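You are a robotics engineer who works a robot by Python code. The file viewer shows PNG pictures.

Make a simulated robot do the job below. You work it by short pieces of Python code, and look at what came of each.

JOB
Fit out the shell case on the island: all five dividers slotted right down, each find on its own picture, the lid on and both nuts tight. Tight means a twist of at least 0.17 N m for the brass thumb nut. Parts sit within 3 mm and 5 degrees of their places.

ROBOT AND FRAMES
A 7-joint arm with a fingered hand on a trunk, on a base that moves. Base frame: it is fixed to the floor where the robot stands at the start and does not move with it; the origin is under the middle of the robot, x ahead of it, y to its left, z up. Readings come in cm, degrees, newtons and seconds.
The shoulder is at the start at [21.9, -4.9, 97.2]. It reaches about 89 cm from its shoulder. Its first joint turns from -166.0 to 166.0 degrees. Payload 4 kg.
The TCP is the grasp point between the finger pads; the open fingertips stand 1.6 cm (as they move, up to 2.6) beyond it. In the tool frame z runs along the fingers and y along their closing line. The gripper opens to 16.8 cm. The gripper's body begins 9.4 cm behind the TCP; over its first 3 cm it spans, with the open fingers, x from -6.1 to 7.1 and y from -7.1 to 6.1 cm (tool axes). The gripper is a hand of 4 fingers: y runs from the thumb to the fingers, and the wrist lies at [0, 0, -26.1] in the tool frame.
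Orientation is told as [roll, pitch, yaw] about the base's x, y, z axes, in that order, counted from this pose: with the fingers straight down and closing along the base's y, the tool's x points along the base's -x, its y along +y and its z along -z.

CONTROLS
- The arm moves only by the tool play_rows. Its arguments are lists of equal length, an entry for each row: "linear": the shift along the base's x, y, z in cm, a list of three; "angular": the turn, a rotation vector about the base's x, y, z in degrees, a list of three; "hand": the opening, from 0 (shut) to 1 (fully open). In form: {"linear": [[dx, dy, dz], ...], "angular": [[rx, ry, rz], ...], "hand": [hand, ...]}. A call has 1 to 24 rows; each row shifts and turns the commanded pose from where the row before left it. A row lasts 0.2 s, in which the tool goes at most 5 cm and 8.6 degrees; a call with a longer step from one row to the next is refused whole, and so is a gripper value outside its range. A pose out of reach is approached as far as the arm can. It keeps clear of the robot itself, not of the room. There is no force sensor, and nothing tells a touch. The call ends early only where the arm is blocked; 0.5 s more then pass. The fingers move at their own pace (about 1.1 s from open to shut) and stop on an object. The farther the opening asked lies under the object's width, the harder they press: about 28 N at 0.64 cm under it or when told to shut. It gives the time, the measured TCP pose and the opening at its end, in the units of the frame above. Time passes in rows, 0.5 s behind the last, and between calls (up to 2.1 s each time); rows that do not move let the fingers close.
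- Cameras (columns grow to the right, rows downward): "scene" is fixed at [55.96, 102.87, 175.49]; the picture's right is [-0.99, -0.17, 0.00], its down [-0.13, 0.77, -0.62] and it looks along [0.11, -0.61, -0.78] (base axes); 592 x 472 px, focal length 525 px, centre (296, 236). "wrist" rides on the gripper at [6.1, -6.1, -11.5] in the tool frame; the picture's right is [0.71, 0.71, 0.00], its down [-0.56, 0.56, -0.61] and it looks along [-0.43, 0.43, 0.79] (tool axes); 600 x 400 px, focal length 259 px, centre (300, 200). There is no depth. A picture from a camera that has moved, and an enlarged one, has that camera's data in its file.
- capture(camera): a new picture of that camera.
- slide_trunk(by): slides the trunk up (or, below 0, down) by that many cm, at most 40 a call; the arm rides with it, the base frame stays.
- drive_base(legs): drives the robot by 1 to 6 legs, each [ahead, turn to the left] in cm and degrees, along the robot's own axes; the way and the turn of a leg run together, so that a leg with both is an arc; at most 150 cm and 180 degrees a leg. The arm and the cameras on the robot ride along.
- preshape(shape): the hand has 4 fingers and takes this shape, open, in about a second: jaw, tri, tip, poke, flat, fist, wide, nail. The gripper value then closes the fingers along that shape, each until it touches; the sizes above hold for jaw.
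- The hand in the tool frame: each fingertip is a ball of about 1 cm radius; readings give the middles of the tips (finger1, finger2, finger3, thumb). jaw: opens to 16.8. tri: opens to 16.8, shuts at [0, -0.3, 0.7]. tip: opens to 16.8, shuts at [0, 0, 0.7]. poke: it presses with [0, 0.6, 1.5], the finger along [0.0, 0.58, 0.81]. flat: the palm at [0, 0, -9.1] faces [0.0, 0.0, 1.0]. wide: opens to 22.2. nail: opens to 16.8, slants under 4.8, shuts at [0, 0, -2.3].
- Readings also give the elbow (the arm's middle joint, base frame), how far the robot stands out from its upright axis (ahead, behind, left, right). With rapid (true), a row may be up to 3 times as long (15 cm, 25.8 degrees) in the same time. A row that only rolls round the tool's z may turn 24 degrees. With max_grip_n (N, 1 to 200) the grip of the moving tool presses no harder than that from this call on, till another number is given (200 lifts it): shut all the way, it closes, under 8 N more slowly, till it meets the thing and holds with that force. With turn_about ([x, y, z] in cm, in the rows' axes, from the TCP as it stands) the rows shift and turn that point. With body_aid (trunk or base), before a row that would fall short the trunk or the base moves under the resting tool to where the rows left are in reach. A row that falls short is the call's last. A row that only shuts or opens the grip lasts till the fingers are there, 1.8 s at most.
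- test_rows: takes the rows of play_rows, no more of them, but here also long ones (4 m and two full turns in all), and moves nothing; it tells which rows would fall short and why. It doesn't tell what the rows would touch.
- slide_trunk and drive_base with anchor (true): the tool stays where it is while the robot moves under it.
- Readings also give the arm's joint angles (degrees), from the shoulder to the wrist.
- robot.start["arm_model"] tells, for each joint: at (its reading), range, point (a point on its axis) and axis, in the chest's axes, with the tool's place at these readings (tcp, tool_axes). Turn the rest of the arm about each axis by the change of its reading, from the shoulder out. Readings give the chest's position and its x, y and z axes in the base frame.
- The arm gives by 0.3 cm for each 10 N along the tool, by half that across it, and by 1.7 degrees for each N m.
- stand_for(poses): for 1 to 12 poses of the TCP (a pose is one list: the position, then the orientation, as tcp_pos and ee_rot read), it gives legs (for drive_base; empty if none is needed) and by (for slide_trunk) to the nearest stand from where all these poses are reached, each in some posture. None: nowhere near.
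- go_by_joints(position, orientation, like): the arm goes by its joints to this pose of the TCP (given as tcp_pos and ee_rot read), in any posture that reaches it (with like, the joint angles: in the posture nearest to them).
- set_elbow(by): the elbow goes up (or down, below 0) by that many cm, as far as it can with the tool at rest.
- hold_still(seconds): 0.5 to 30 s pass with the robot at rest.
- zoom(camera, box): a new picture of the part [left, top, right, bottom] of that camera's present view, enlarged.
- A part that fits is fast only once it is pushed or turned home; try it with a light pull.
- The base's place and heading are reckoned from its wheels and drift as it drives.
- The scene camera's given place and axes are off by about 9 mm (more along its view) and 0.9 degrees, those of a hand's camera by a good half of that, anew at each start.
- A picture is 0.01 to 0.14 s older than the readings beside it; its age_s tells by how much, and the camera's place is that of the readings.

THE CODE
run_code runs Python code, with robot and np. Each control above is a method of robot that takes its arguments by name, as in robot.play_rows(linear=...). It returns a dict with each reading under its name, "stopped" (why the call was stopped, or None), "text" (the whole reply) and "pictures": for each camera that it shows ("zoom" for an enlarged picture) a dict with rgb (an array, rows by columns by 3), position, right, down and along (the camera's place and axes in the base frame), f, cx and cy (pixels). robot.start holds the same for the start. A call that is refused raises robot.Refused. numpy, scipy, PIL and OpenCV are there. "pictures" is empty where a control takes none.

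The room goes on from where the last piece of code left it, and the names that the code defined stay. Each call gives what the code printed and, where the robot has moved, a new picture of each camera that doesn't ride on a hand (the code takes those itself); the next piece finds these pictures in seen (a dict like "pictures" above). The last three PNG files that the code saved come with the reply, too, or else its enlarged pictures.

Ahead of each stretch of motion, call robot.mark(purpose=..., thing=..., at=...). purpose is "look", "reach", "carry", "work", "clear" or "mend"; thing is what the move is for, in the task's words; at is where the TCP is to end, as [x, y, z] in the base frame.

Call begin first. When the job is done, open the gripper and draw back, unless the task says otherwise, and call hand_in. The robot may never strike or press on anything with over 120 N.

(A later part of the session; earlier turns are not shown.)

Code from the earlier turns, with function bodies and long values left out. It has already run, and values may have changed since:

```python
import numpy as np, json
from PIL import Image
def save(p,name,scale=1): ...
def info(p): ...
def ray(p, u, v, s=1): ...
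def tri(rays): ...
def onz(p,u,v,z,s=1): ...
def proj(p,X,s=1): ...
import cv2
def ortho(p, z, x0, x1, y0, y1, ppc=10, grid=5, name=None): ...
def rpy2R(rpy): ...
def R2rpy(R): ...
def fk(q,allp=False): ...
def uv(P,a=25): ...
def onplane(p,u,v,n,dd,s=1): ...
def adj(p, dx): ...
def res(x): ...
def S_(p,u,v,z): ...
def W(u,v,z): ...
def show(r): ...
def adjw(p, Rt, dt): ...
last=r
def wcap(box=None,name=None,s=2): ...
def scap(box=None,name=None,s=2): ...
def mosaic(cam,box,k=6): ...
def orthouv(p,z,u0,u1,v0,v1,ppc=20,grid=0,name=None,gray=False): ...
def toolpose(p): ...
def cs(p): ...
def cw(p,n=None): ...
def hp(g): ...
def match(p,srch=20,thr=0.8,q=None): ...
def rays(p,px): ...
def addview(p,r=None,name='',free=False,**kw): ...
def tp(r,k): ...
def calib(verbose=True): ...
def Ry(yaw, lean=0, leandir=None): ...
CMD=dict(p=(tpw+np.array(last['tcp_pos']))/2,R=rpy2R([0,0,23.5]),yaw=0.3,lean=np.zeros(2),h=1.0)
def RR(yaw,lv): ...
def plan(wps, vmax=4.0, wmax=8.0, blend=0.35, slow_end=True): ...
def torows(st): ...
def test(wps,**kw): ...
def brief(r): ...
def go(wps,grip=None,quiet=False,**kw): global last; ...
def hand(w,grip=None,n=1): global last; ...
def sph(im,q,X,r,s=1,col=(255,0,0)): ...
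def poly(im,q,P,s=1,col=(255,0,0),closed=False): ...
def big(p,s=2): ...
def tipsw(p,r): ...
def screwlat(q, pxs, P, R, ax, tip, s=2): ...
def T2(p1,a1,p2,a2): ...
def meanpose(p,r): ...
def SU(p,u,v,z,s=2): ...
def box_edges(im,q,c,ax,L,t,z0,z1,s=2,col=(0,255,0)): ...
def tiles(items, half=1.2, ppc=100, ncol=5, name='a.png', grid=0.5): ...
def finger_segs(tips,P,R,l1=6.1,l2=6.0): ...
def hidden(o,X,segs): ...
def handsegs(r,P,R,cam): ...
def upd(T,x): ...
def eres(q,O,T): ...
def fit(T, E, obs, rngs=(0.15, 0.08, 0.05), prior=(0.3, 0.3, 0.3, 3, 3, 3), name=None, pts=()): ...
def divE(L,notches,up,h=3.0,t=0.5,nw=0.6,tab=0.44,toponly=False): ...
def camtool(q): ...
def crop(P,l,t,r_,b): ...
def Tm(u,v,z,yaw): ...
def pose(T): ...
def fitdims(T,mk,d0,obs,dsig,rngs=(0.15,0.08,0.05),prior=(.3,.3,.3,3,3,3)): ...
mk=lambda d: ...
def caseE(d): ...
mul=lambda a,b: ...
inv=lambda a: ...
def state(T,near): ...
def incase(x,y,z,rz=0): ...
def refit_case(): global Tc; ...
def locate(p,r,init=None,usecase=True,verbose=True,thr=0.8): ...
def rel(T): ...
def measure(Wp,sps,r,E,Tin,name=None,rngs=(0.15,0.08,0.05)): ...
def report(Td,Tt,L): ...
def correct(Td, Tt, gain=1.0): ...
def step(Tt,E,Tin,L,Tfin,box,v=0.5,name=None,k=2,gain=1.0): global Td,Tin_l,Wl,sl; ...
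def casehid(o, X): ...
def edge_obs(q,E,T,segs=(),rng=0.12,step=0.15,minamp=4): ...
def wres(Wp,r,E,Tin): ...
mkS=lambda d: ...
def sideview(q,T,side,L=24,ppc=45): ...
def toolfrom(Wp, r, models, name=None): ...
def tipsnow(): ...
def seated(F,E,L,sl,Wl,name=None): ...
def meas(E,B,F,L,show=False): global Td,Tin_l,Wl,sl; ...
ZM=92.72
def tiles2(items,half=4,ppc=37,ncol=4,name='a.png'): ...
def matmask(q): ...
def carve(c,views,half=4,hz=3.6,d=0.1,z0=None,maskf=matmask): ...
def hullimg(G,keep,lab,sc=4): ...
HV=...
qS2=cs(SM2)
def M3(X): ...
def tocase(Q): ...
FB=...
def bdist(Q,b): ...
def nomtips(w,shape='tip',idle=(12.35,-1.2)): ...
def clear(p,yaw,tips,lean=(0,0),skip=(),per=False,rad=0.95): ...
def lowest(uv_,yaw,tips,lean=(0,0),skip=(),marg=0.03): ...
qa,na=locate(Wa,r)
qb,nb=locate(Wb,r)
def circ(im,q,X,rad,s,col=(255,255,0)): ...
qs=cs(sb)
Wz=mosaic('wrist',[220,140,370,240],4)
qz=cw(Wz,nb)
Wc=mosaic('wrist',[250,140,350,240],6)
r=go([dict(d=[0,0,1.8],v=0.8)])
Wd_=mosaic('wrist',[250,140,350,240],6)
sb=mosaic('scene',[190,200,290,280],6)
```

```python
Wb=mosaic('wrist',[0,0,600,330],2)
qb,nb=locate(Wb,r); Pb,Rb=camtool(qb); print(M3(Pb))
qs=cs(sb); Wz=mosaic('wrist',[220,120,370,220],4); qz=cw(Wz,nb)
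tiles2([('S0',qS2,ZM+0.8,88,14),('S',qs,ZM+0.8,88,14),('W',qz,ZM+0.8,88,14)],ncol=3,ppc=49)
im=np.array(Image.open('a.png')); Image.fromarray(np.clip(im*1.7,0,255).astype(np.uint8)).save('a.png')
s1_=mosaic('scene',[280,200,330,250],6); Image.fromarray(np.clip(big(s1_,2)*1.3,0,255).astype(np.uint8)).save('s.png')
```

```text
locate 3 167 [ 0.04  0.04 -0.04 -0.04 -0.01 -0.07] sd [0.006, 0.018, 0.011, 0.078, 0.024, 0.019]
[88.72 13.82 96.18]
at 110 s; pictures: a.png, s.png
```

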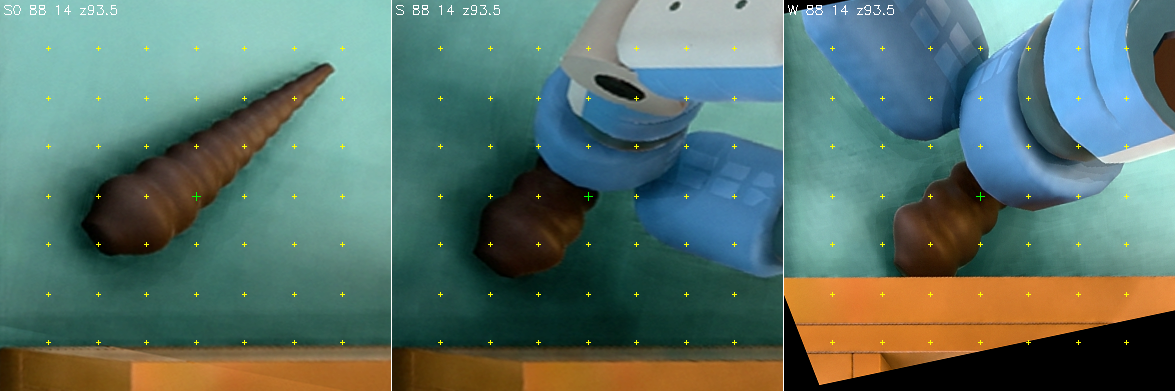

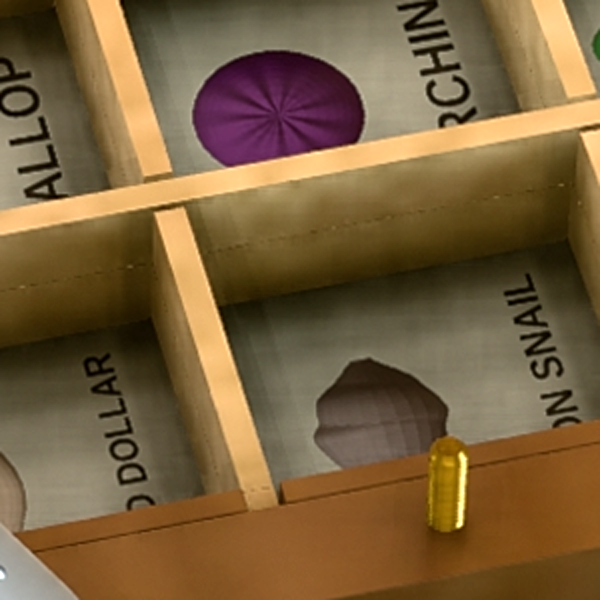

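```python
FB['auger']=(86.3,91,11.3,16.1,94.4)
print(clear([87.75,15.0,94.45],-22,nomtips(2.6),skip=('mat','auger'),per=True,rad=1.15))
robot.mark(purpose='mend',thing='auger',at=W(87.72,15.1,94.3).tolist())
r=go([dict(p=[88.3,14.45,96.6],w=2.7,yaw=-28,t=1),dict(p=[87.72,15.1,96.1],yaw=-22,t=1)])
Wb=mosaic('wrist',[0,0,600,330],2)
qb,nb=locate(Wb,r); Pb,Rb=camtool(qb); print(M3(Pb))
tw=M3(Pb+np.array(r['fingertips'])@Rb.T); print(tw)
sb=mosaic('scene',[190,200,290,280],6); qs=cs(sb); Wz=mosaic('wrist',[220,120,370,220],4); qz=cw(Wz,nb)
def tl(items,marks=(),gain=1.5,half=4,ppc=49,ncol=3):
    tiles2(items,half=half,ncol=ncol,ppc=ppc); im=np.clip(np.array(Image.open('a.png'))*gain,0,255).astype(np.uint8); n=2*half*ppc
    for i,it in enumerate(items):
        for m_ in marks:
            c=((i%ncol)*n+n/2-(m_[1]-round(it[4]))*ppc-.5,(i//ncol)*n+n/2-(m_[0]-round(it[3]))*ppc-.5)
            if abs(m_[1]-round(it[4]))<half and abs(m_[0]-round(it[3]))<half: cv2.circle(im,(int(round(c[0])),int(round(c[1]))),int(0.95*ppc),(255,0,255),1,cv2.LINE_AA)
    Image.fromarray(im).save('a.png')
tl([('S',qs,ZM+0.75,88,14),('W',qz,ZM+0.75,88,14),('W',qz,ZM+0.2,88,14)],tw)
```

```text
[('wall+v', 0.47), ('lid', 0.5), ('pegs+', 1.59), ('wall+u', 0.05)]
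t 111.4 stopped None tcp [87.72 15.02 95.95] err [-0.   -0.08 -0.15] roterr [0.22 0.02 0.3 ] grip 2.68 
  tips [[12.32, 0.04, -1.16], [-0.03, 2.29, 0.76], [-12.35, -0.06, -1.16], [-0.06, -2.29, 0.71]] q [36.3, -69.6, 45.9, 59.0, -0.3, 75.1, -34.4] trunk 0.1
locate 12 168 [-0.04  0.06 -0.09 -0.08  0.07 -0.06] sd [0.006, 0.01, 0.016, 0.033, 0.023, 0.016]
[87.77 15.04 96.02]
[[76.34 19.63 97.19]
 [88.64 17.16 95.26]
 [99.23 10.43 97.16]
 [86.98 12.89 95.31]]
at 111 s; pictures: scene, a.png
```

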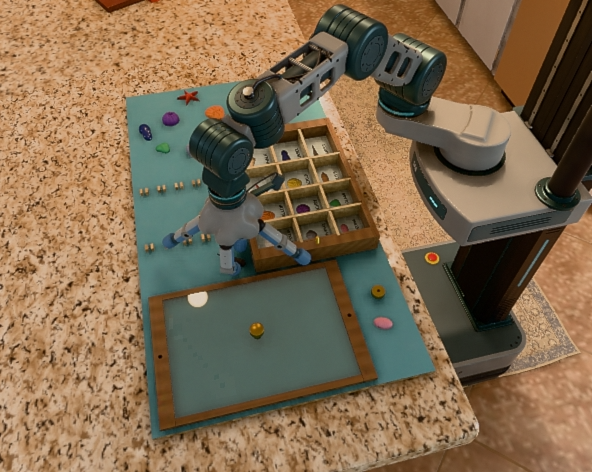

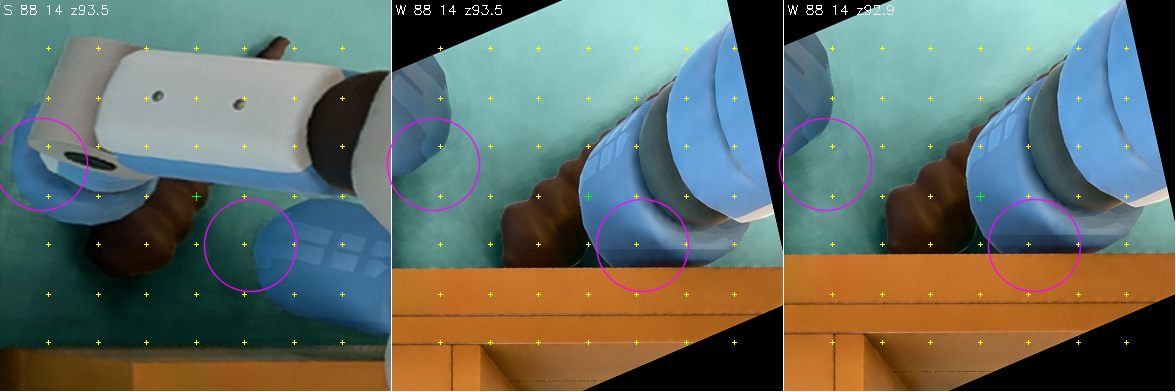

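```python
r=go([dict(p=[87.72,15.1,94.8],v=1.3),dict(p=[87.72,15.1,94.42],v=0.4)])
Wb=mosaic('wrist',[0,0,600,330],2)
qb,nb=locate(Wb,r); Pb,Rb=camtool(qb); print(M3(Pb))
tw=M3(Pb+np.array(r['fingertips'])@Rb.T); print(tw, tw[:,2]-ZM)
sb=mosaic('scene',[190,200,290,280],6); Image.fromarray(np.clip(big(sb)*1.8,0,255).astype(np.uint8)).save('s.png')
Wz=mosaic('wrist',[220,140,370,240],4);Image.fromarray(np.clip(big(Wz)*1.8,0,255).astype(np.uint8)).save('w.png')
```

```text
t 112.0 stopped None tcp [87.84 14.85 94.64] err [ 0.12 -0.25  0.22] roterr [ 0.24 -0.2   0.2 ] grip 2.79 
  tips [[12.32, 0.04, -1.16], [-0.03, 2.29, 0.76], [-12.35, -0.06, -1.16], [0.09, -2.35, 0.62]] q [36.8, -70.0, 47.0, 59.9, -0.4, 72.8, -34.2] trunk 0.1
locate 0 149 [ 0.08  0.08 -0.01  0.11 -0.01  0.01] sd [0.024, 0.041, 0.017, 0.205, 0.114, 0.087]
[87.83 15.06 94.61]
[[76.41 19.67 95.75]
 [88.71 17.18 93.86]
 [99.27 10.41 95.78]
 [86.88 12.91 93.97]] [3.03 1.14 3.06 1.25]
at 112 s; pictures: scene, s.png, w.png
```

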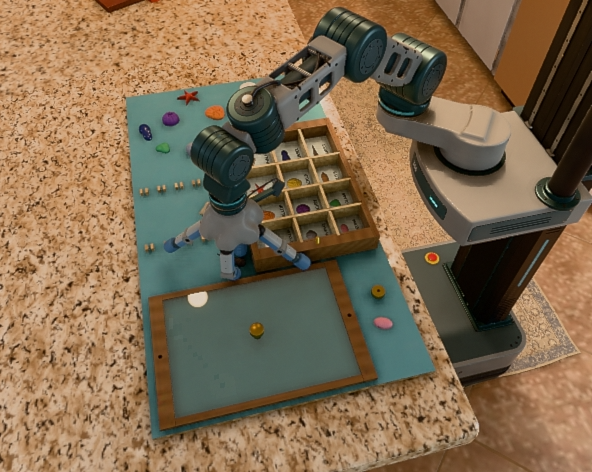

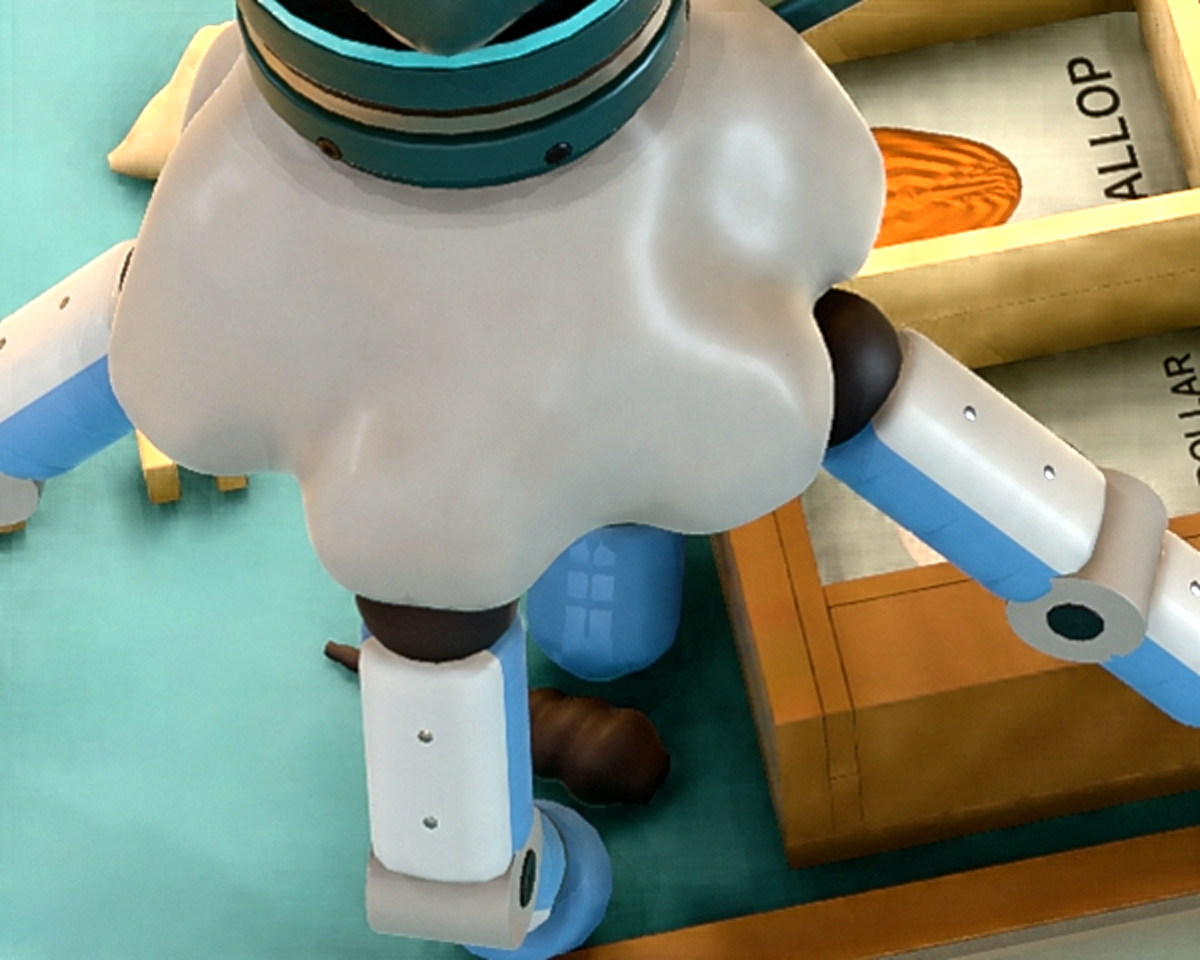

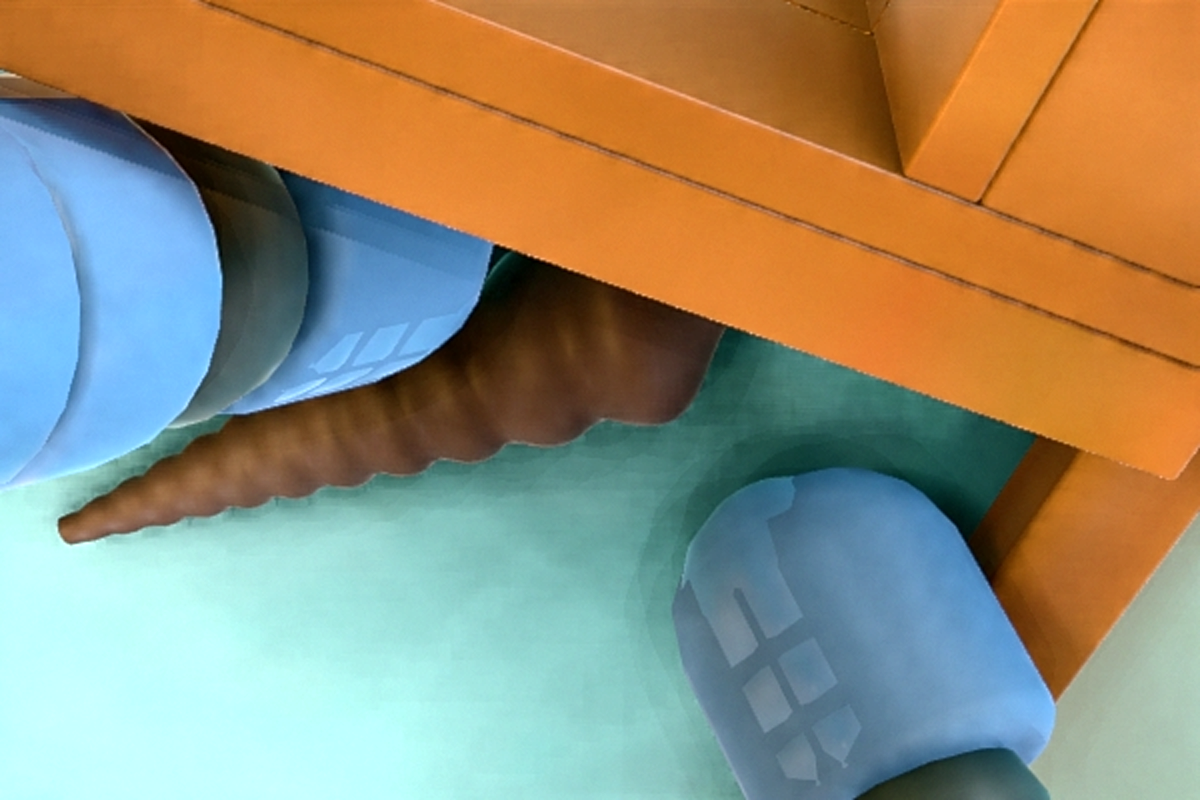

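```python
def shut(grip,dz=0.0):
    global last
    r=robot.play_rows(linear=[[0,0,dz],[0,0,0]] if dz else [[0,0,0]],angular=[[0,0,0]]*(2 if dz else 1),hand=[0]*(2 if dz else 1),max_grip_n=grip)
    CMD['h']=0.; CMD['p']=CMD['p']+[0,0,dz]; last=r; brief(r); return r
def look(r,sbox,gain=1.6,loc=True,wbox=[220,140,370,240]):
    global qb,nb,Pb,Rb,tw,sb,Wz,Wb
    Wb=mosaic('wrist',[0,0,600,330],2)
    if loc: qb,nb=locate(Wb,r)
    else: nb=np.zeros(6); qb=cw(Wb)
    Pb,Rb=camtool(qb); tw=M3(Pb+np.array(r['fingertips'])@Rb.T); print('tcp',M3(Pb),'-cmd',M3(Pb-CMD['p']),'tips',np.round(tw,2).tolist())
    if sbox is not None:
        sb=mosaic('scene',sbox,6); Image.fromarray(np.clip(big(sb)*gain,0,255).astype(np.uint8)).save('s.png')
    if wbox is not None:
        Wz=mosaic('wrist',wbox,4);Image.fromarray(np.clip(big(Wz)*gain,0,255).astype(np.uint8)).save('w.png')
r=shut(10,0.1)
look(r,[190,200,290,280])
```

```text
t 112.8 stopped None tcp [87.87 15.13 94.68] err [0.15 0.03 0.16] roterr [ 0.61 -0.35  0.3 ] grip 1.24 
  tips [[12.32, 0.04, -1.16], [0.08, 1.95, 0.66], [-12.35, -0.06, -1.16], [0.01, -1.47, 0.68]] q [37.1, -70.3, 46.8, 60.2, -0.8, 72.5, -33.8] trunk 0.1
locate 6 156 [ 0.    0.1  -0.07 -0.06  0.1  -0.02] sd [0.006, 0.017, 0.015, 0.085, 0.024, 0.02]
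tcp [87.8  15.2  94.65] -cmd [0.08 0.1  0.13] tips [[76.37, 19.8, 95.79], [88.46, 17.04, 94.01], [99.24, 10.54, 95.84], [87.25, 13.84, 93.96]]
at 113 s; pictures: scene, s.png, w.png
```

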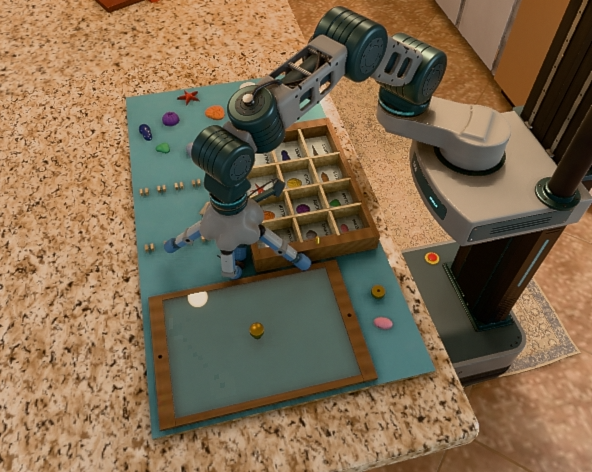

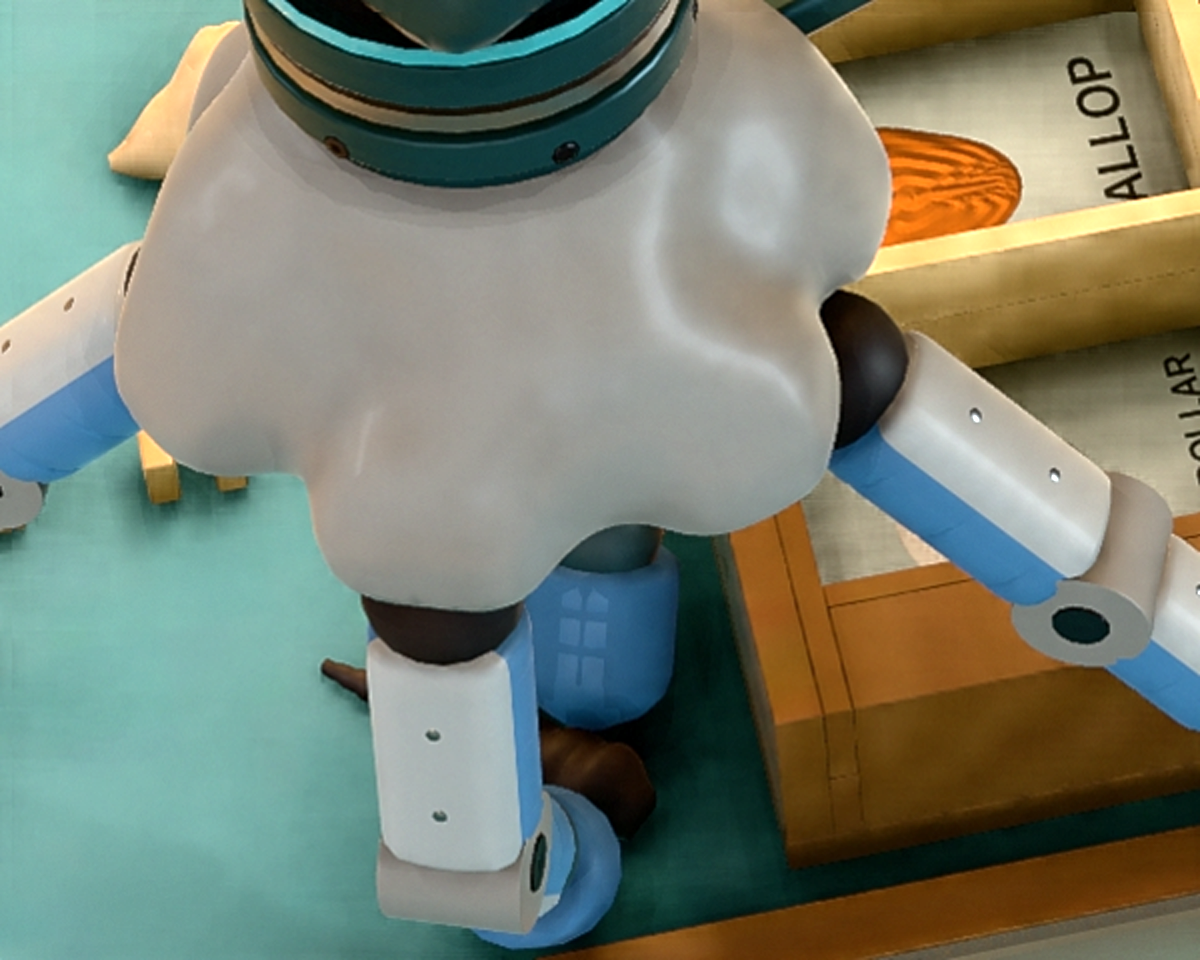

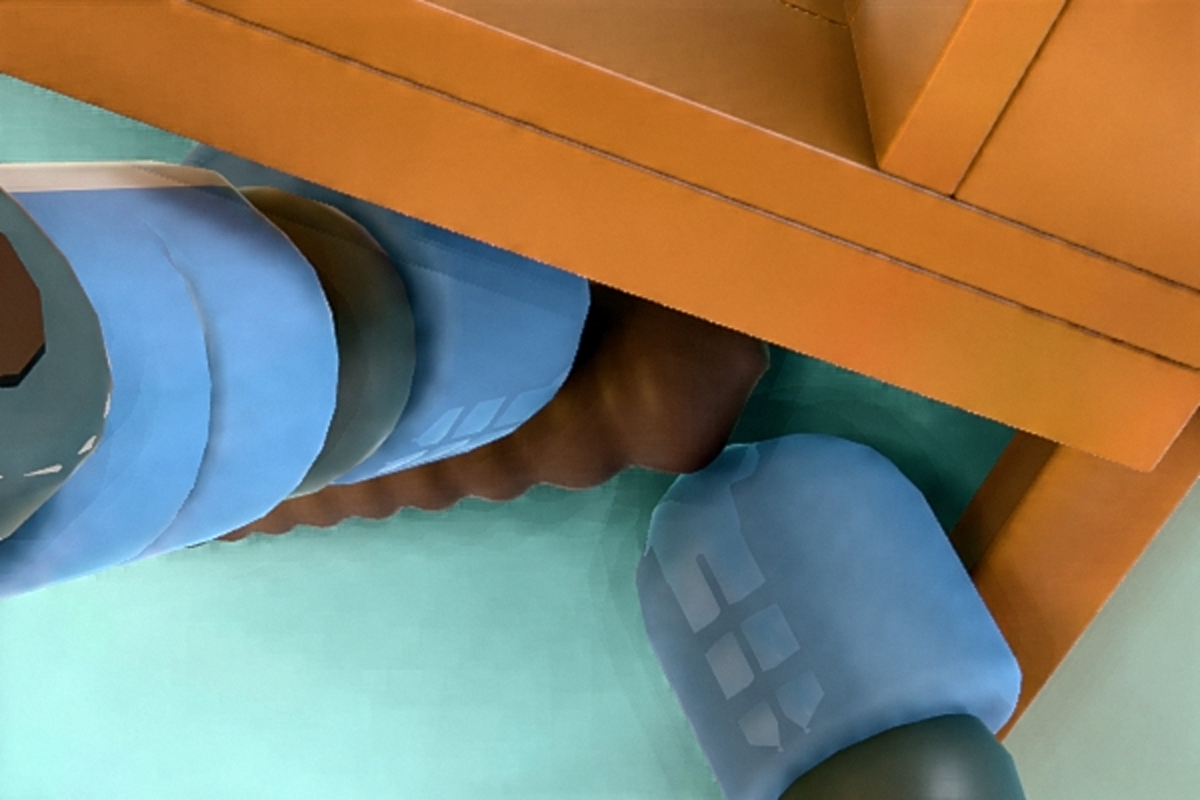

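```python
robot.mark(purpose='carry',thing='auger',at=W(65.3,-10.2,96.5).tolist())
L=[[0,0,.12],[0,0,.08],[0,0,.1],[0,0,.4],[0,0,.7],[0,0,.4]]
r=robot.play_rows(linear=L,angular=[[0,0,0]]*6,hand=[0]*6,max_grip_n=10); CMD['p']=CMD['p']+np.sum(L,0); last=r; brief(r)
look(r,[190,190,290,270])
```

```text
t 114.5 stopped None tcp [87.76 14.91 96.24] err [ 0.04 -0.19 -0.08] roterr [0.13 0.06 0.2 ] grip 0.02 
  tips [[12.24, 0.07, -1.24], [0.09, 1.16, 0.69], [-12.27, 0.04, -1.21], [0.04, -0.72, 0.68]] q [36.0, -69.1, 45.3, 59.6, -0.4, 75.0, -34.3] trunk 0.1
locate 0 171 [ 0.06  0.1   0.03 -0.02 -0.04 -0.05] sd [0.03, 0.026, 0.017, 0.111, 0.134, 0.066]
tcp [87.76 14.97 96.23] -cmd [ 0.04 -0.13 -0.09] tips [[76.43, 19.6, 97.48], [88.11, 16.08, 95.54], [99.16, 10.43, 97.43], [87.46, 14.32, 95.55]]
at 114 s; pictures: scene, s.png, w.png
```

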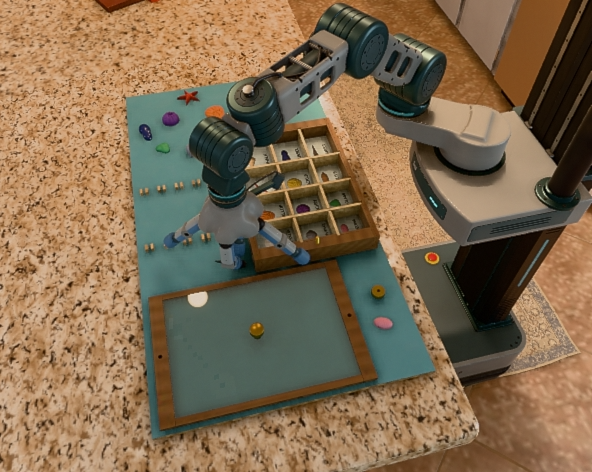

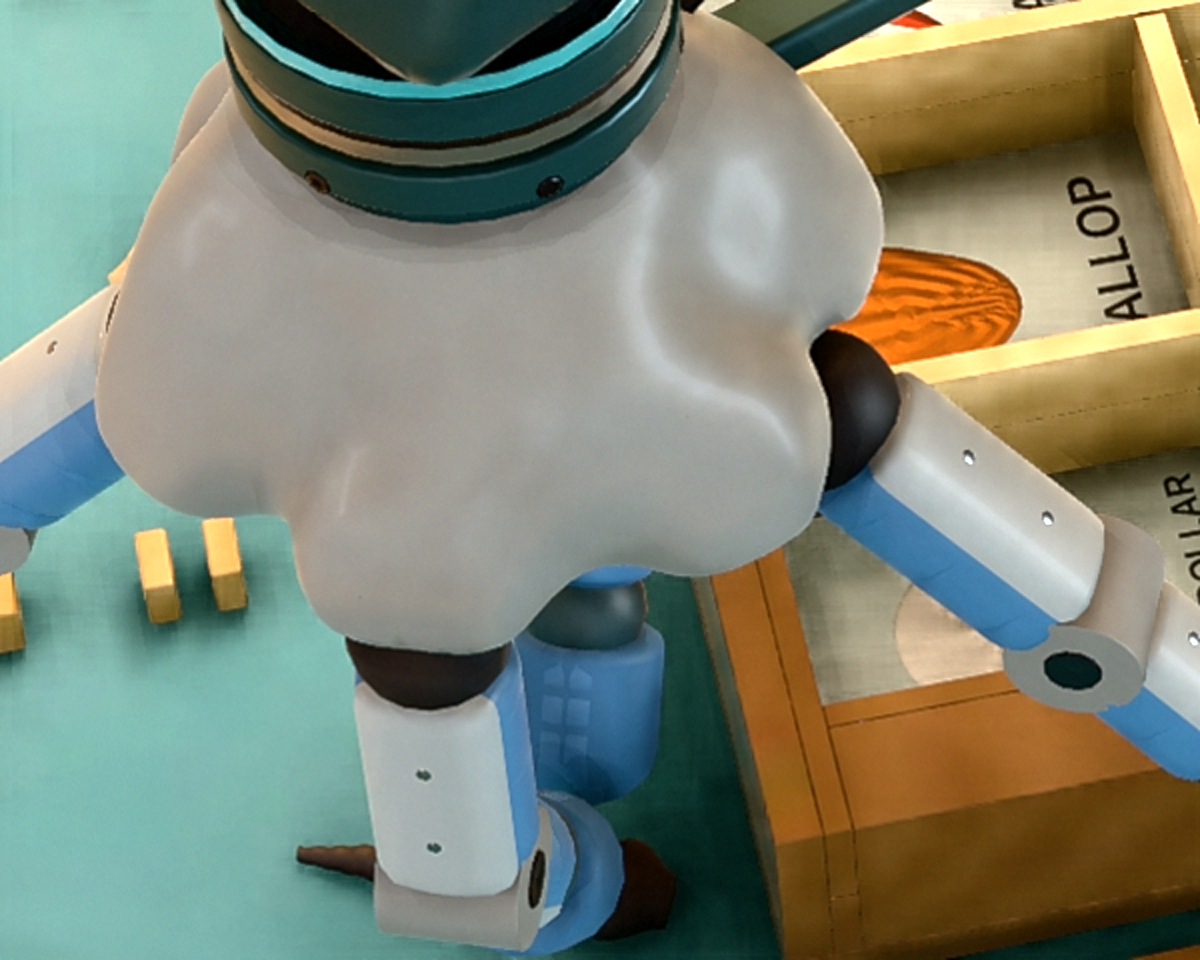

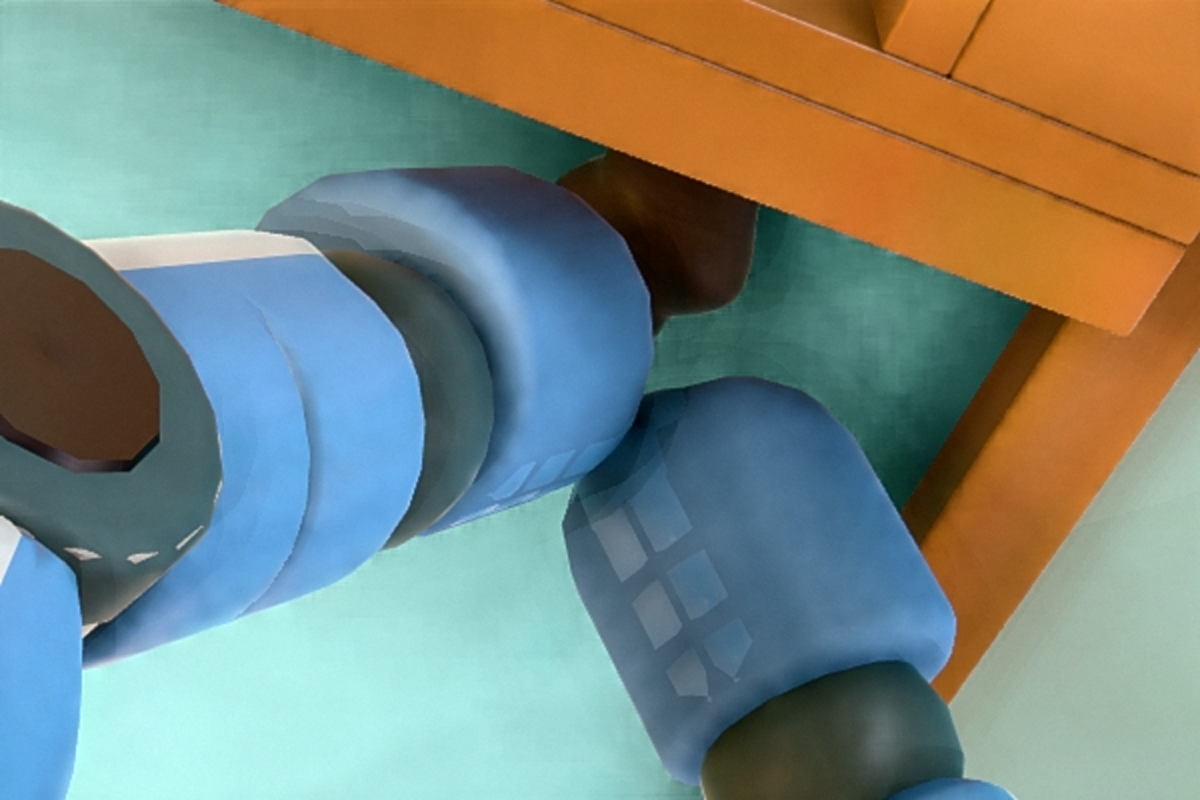

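```python
robot.mark(purpose='mend',thing='auger',at=W(87.9,15.3,99.8).tolist())
r=go([dict(p=[87.9,15.3,99.8],v=3.6)],quiet=True)
r=robot.preshape(shape='nail'); CMD['h']=1.0; last=r; brief(r)
look(r,[170,170,290,280],wbox=None)
qs=cs(sb); Wz=mosaic('wrist',[220,60,400,200],4); qz=cw(Wz,nb)
tl([('S',qs,ZM+0.75,89,15),('W',qz,ZM+0.75,89,15),('W',qz,ZM+0.15,89,15)])
Image.fromarray(Wb['rgb']).save('w.png')
```

```text
t 116.1 stopped None tcp [87.78 15.17 99.7 ] err [-0.12 -0.13 -0.1 ] roterr [0.13 0.06 0.2 ] grip 16.8 
  tips [[12.3, -0.03, -1.11], [0.01, 8.6, 0.93], [-12.29, 0.0, -1.1], [0.1, -9.02, 0.9]] q [34.7, -67.8, 44.0, 55.1, -0.7, 80.9, -34.0] trunk 0.1
locate 1 159 [ 0.08  0.05 -0.08  0.05  0.03  0.1 ] sd [0.01, 0.026, 0.015, 0.089, 0.039, 0.03]
tcp [87.79 15.28 99.75] -cmd [-0.11 -0.02 -0.05] tips [[76.36, 19.82, 100.89], [90.97, 23.28, 98.84], [99.2, 10.72, 100.83], [84.35, 6.95, 98.83]]
at 116 s; pictures: scene, s.png, a.png, w.png
```

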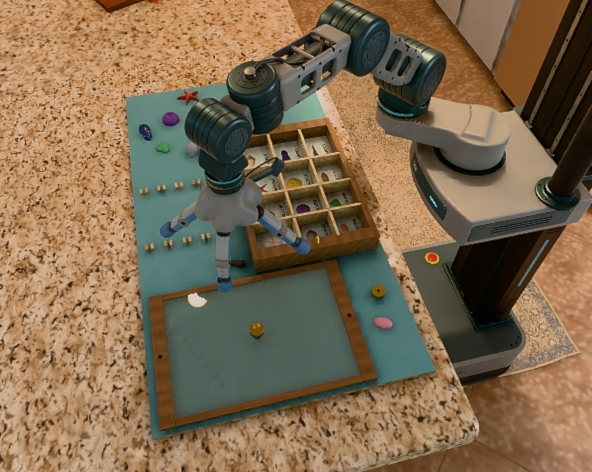

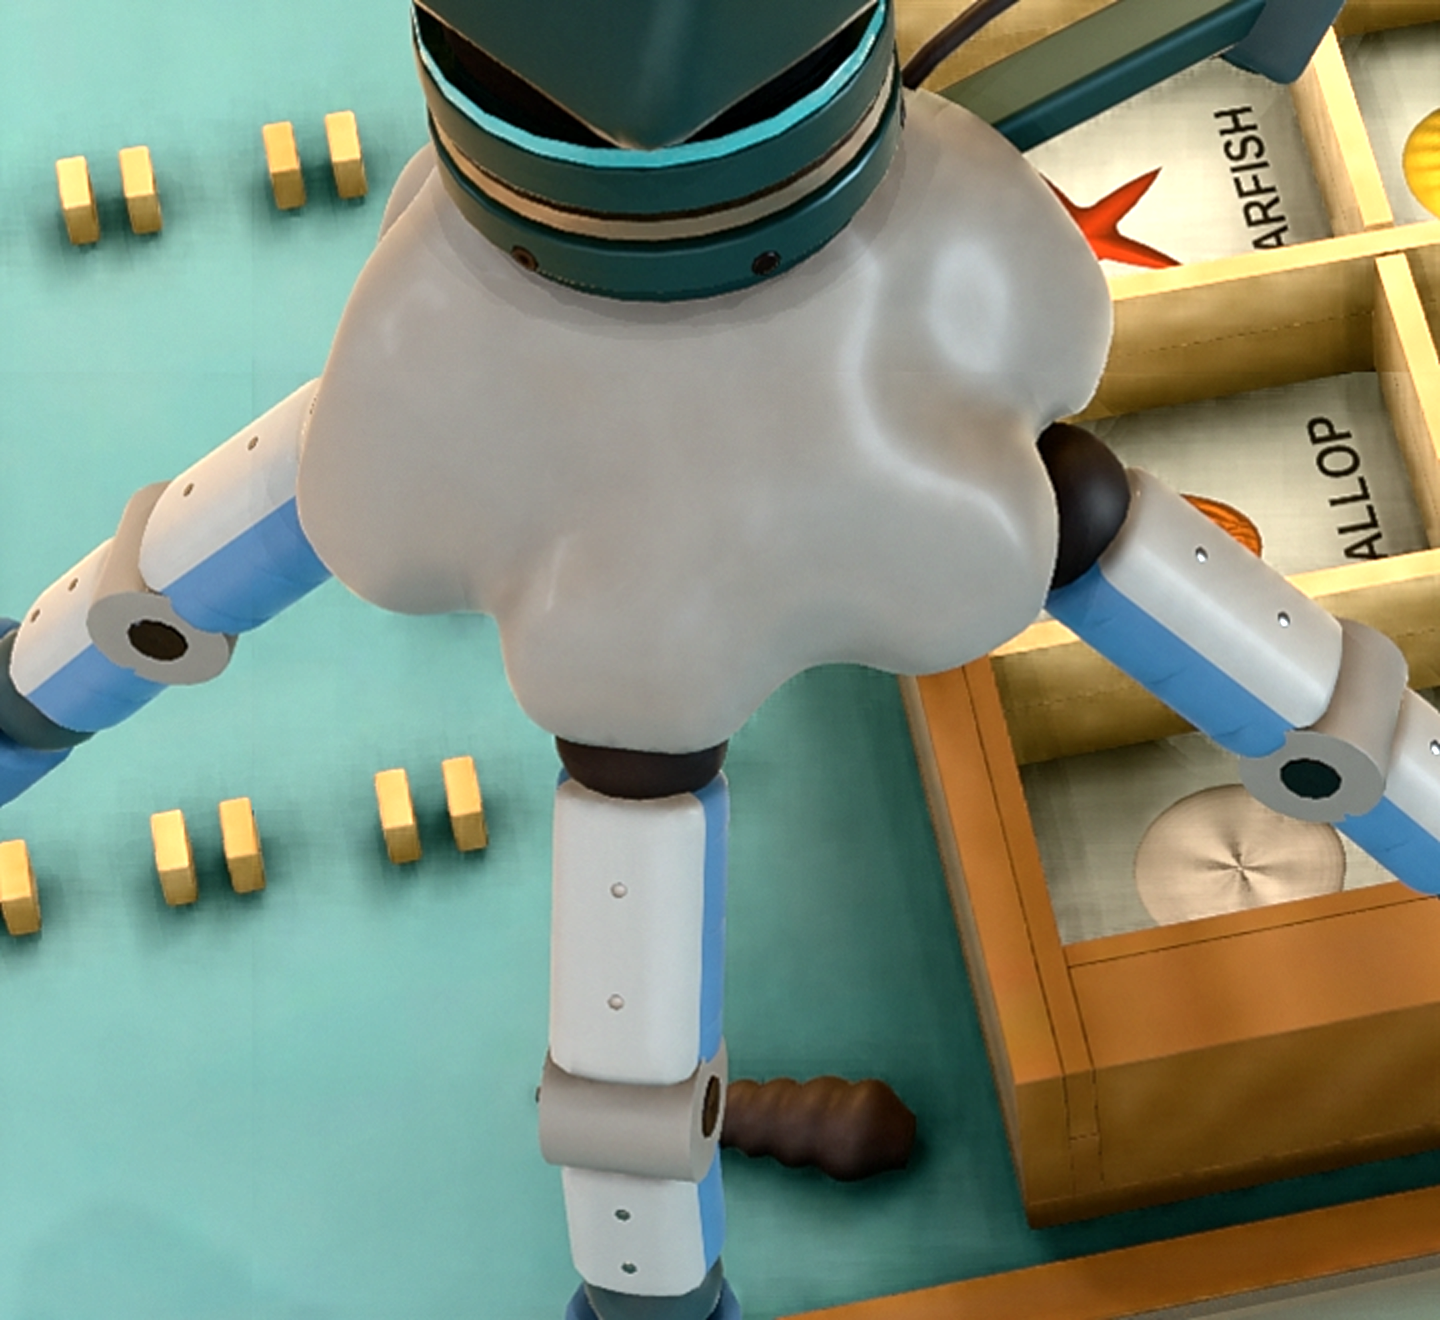

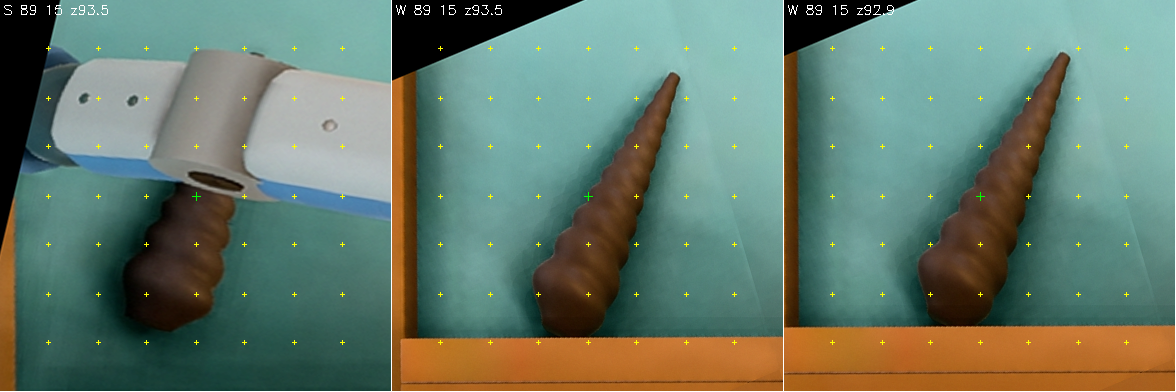

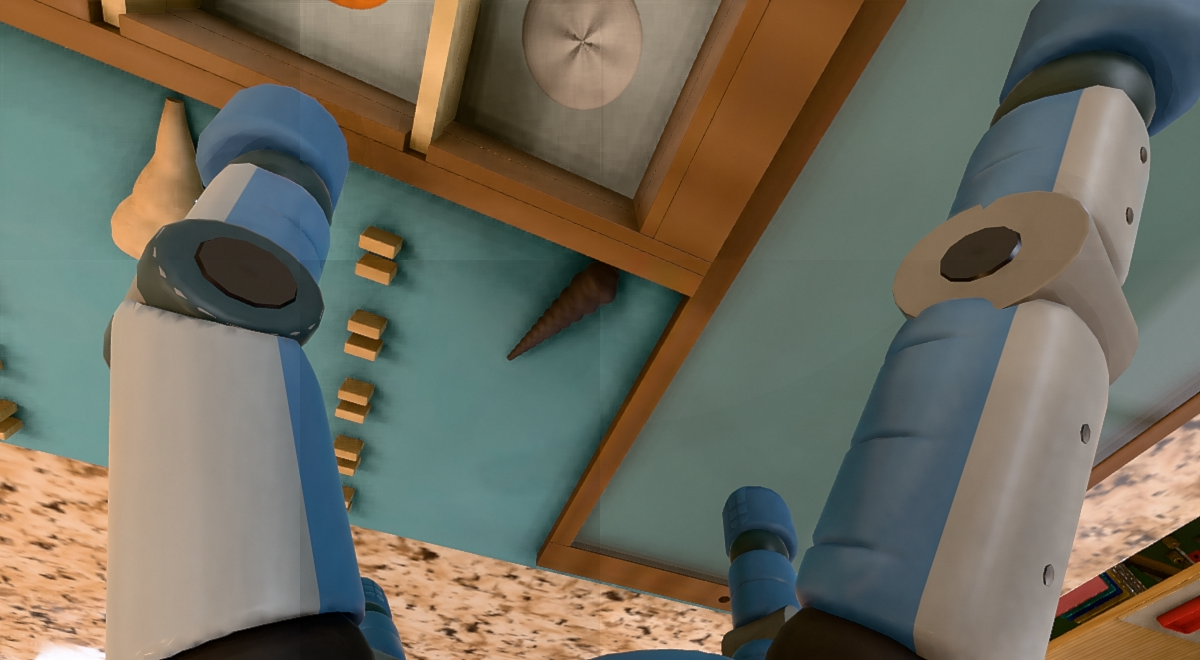

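```python
r=hand(2.7)
look(r,[170,170,290,280],wbox=None)
Image.fromarray(Wb['rgb']).save('w.png')
```

```text
t 118.8 stopped None tcp [87.78 15.17 99.7 ] err [-0.12 -0.13 -0.1 ] roterr [0.13 0.06 0.2 ] grip 2.72 
  tips [[12.22, -0.04, -1.12], [-0.03, 2.22, -2.46], [-12.09, -0.02, -1.1], [-0.05, -2.05, -2.57]] q [34.7, -67.8, 44.0, 55.1, -0.7, 80.9, -34.0] trunk 0.1
locate 0 184 [ 0.05  0.08 -0.08 -0.03 -0.07  0.01] sd [0.041, 0.032, 0.019, 0.107, 0.157, 0.052]
tcp [87.8  15.29 99.74] -cmd [-0.1  -0.01 -0.06] tips [[76.44, 19.8, 100.87], [88.65, 17.33, 102.2], [99.01, 10.77, 100.83], [87.08, 13.36, 102.31]]
at 119 s; pictures: scene, s.png, w.png
```

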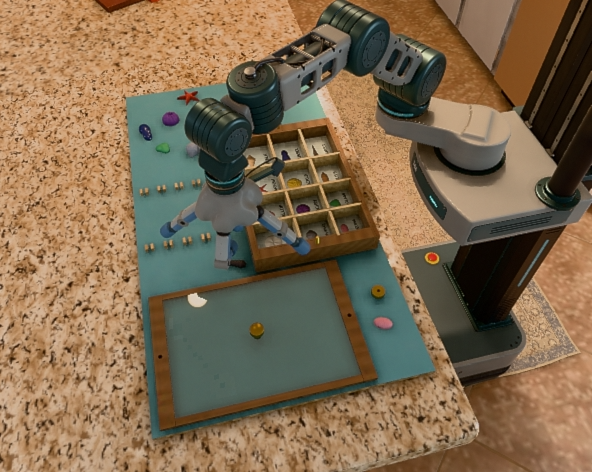

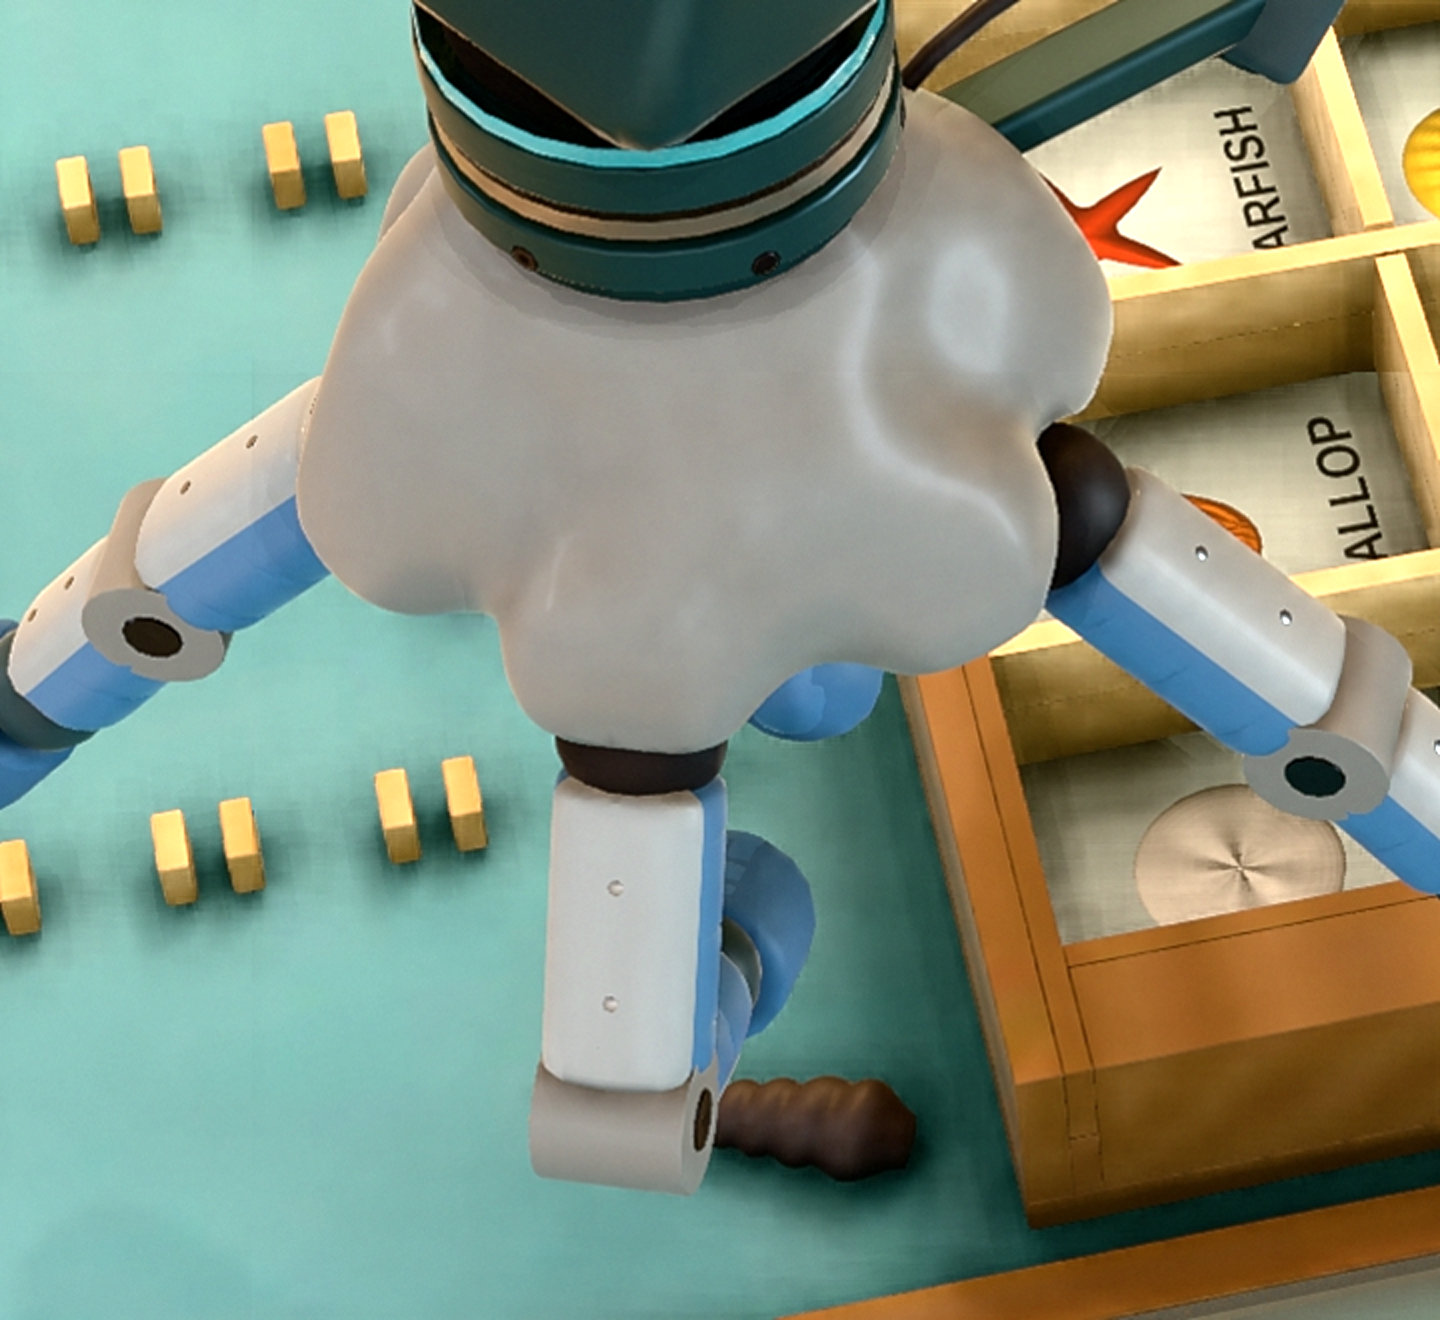

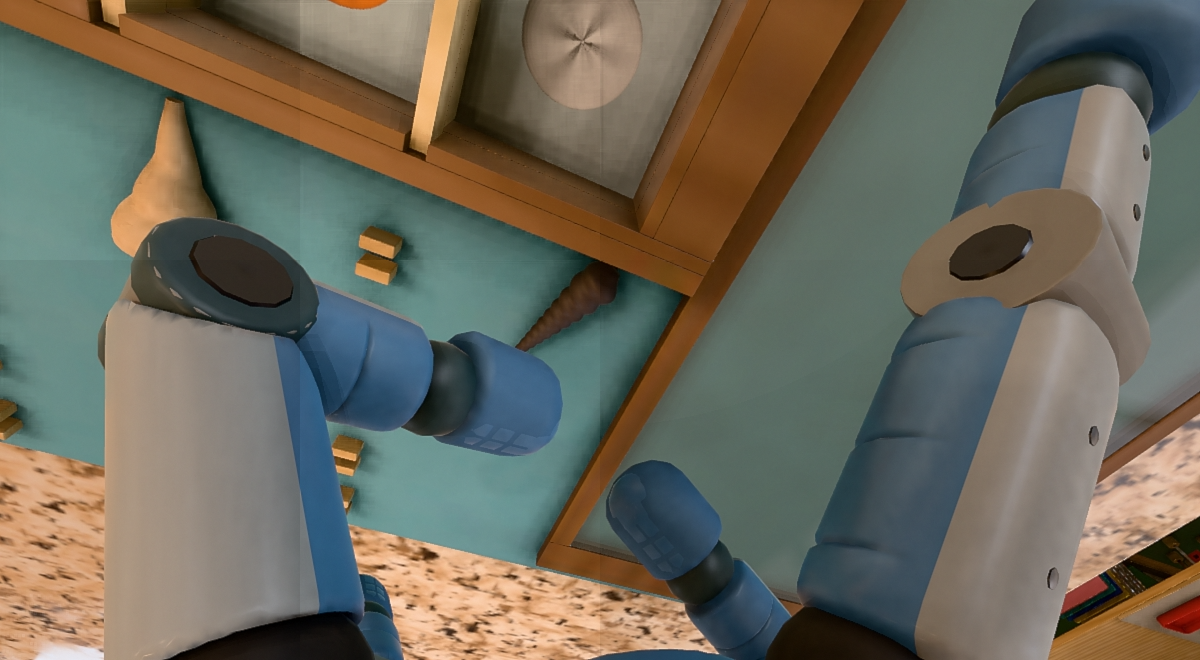

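```python
print(len(HV),[np.round(M3(np.array(q['position'])),1).tolist() for q in HV])
Wz=mosaic('wrist',[140,100,260,220],5); qz=cw(Wz,nb)
items=[('now',qz,ZM,91,7),('Wa',qa,ZM,91,7),('S',cs(sb),ZM,91,7)]+[('H%d'%i,q,ZM,91,7) for i,q in enumerate(HV)]
tl(items[:12],half=3,ppc=49,ncol=4,gain=1.3)
```

```text
17 [[90.7, 72.0, 174.3], [90.7, 72.0, 174.3], [62.6, -5.9, 131.2], [50.7, -5.9, 131.1], [103.1, -6.0, 113.0], [102.1, -6.2, 112.3], [69.0, 6.4, 111.4], [69.1, 6.5, 109.4], [96.8, -0.7, 109.2], [96.9, -0.3, 108.0], [96.7, -5.6, 107.0], [96.8, -0.1, 109.2], [97.0, 0.1, 107.8], [97.6, 12.5, 108.6], [97.7, 12.7, 107.7], [106.2, -6.5, 109.3], [54.2, 37.9, 109.2]]
at 119 s; pictures: a.png
```

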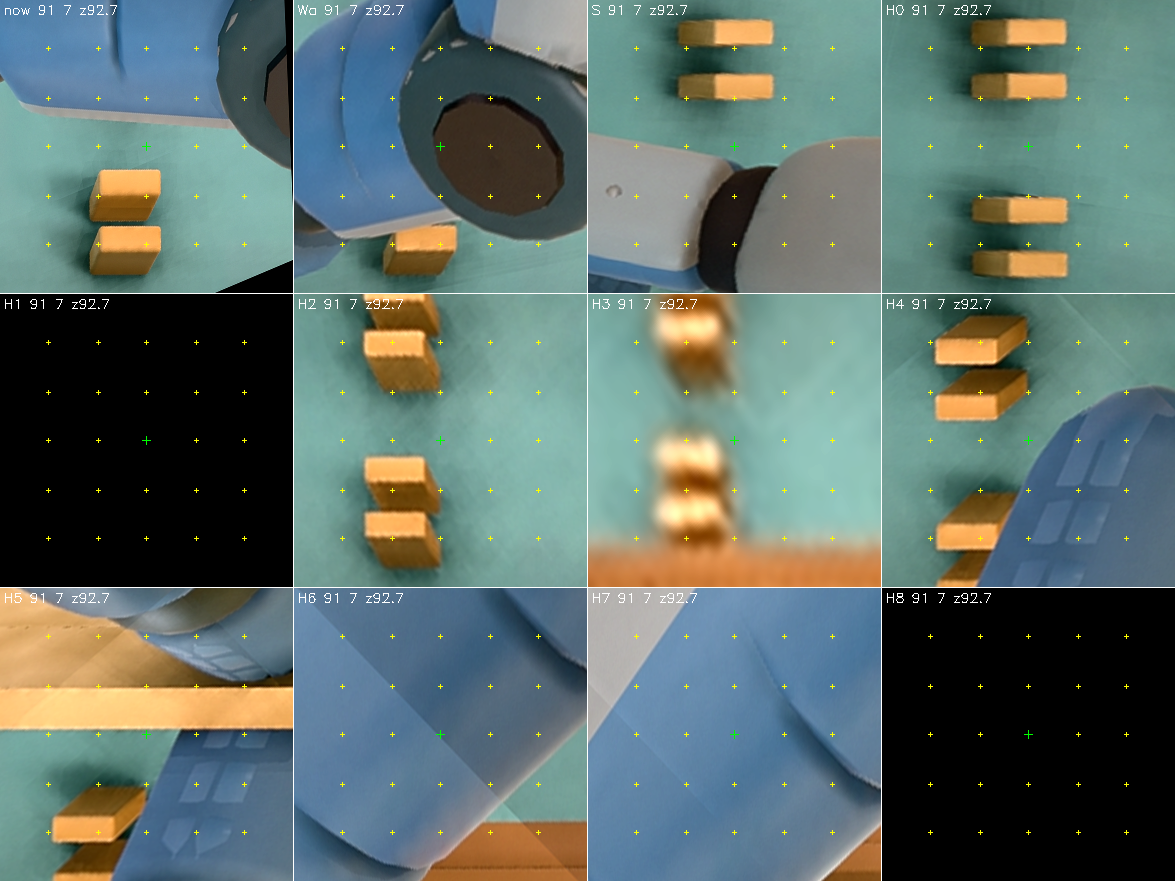

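```python
items=[('Wa',qa,ZM+.8,88,14)]+[('H%d'%i,HV[i],ZM+.8,88,14) for i in (0,2,4,5,6,7,9,13,14,15,16)]
tl(items[:12],half=3,ppc=49,ncol=4,gain=1.5)
```

```text
at 119 s; pictures: a.png
```

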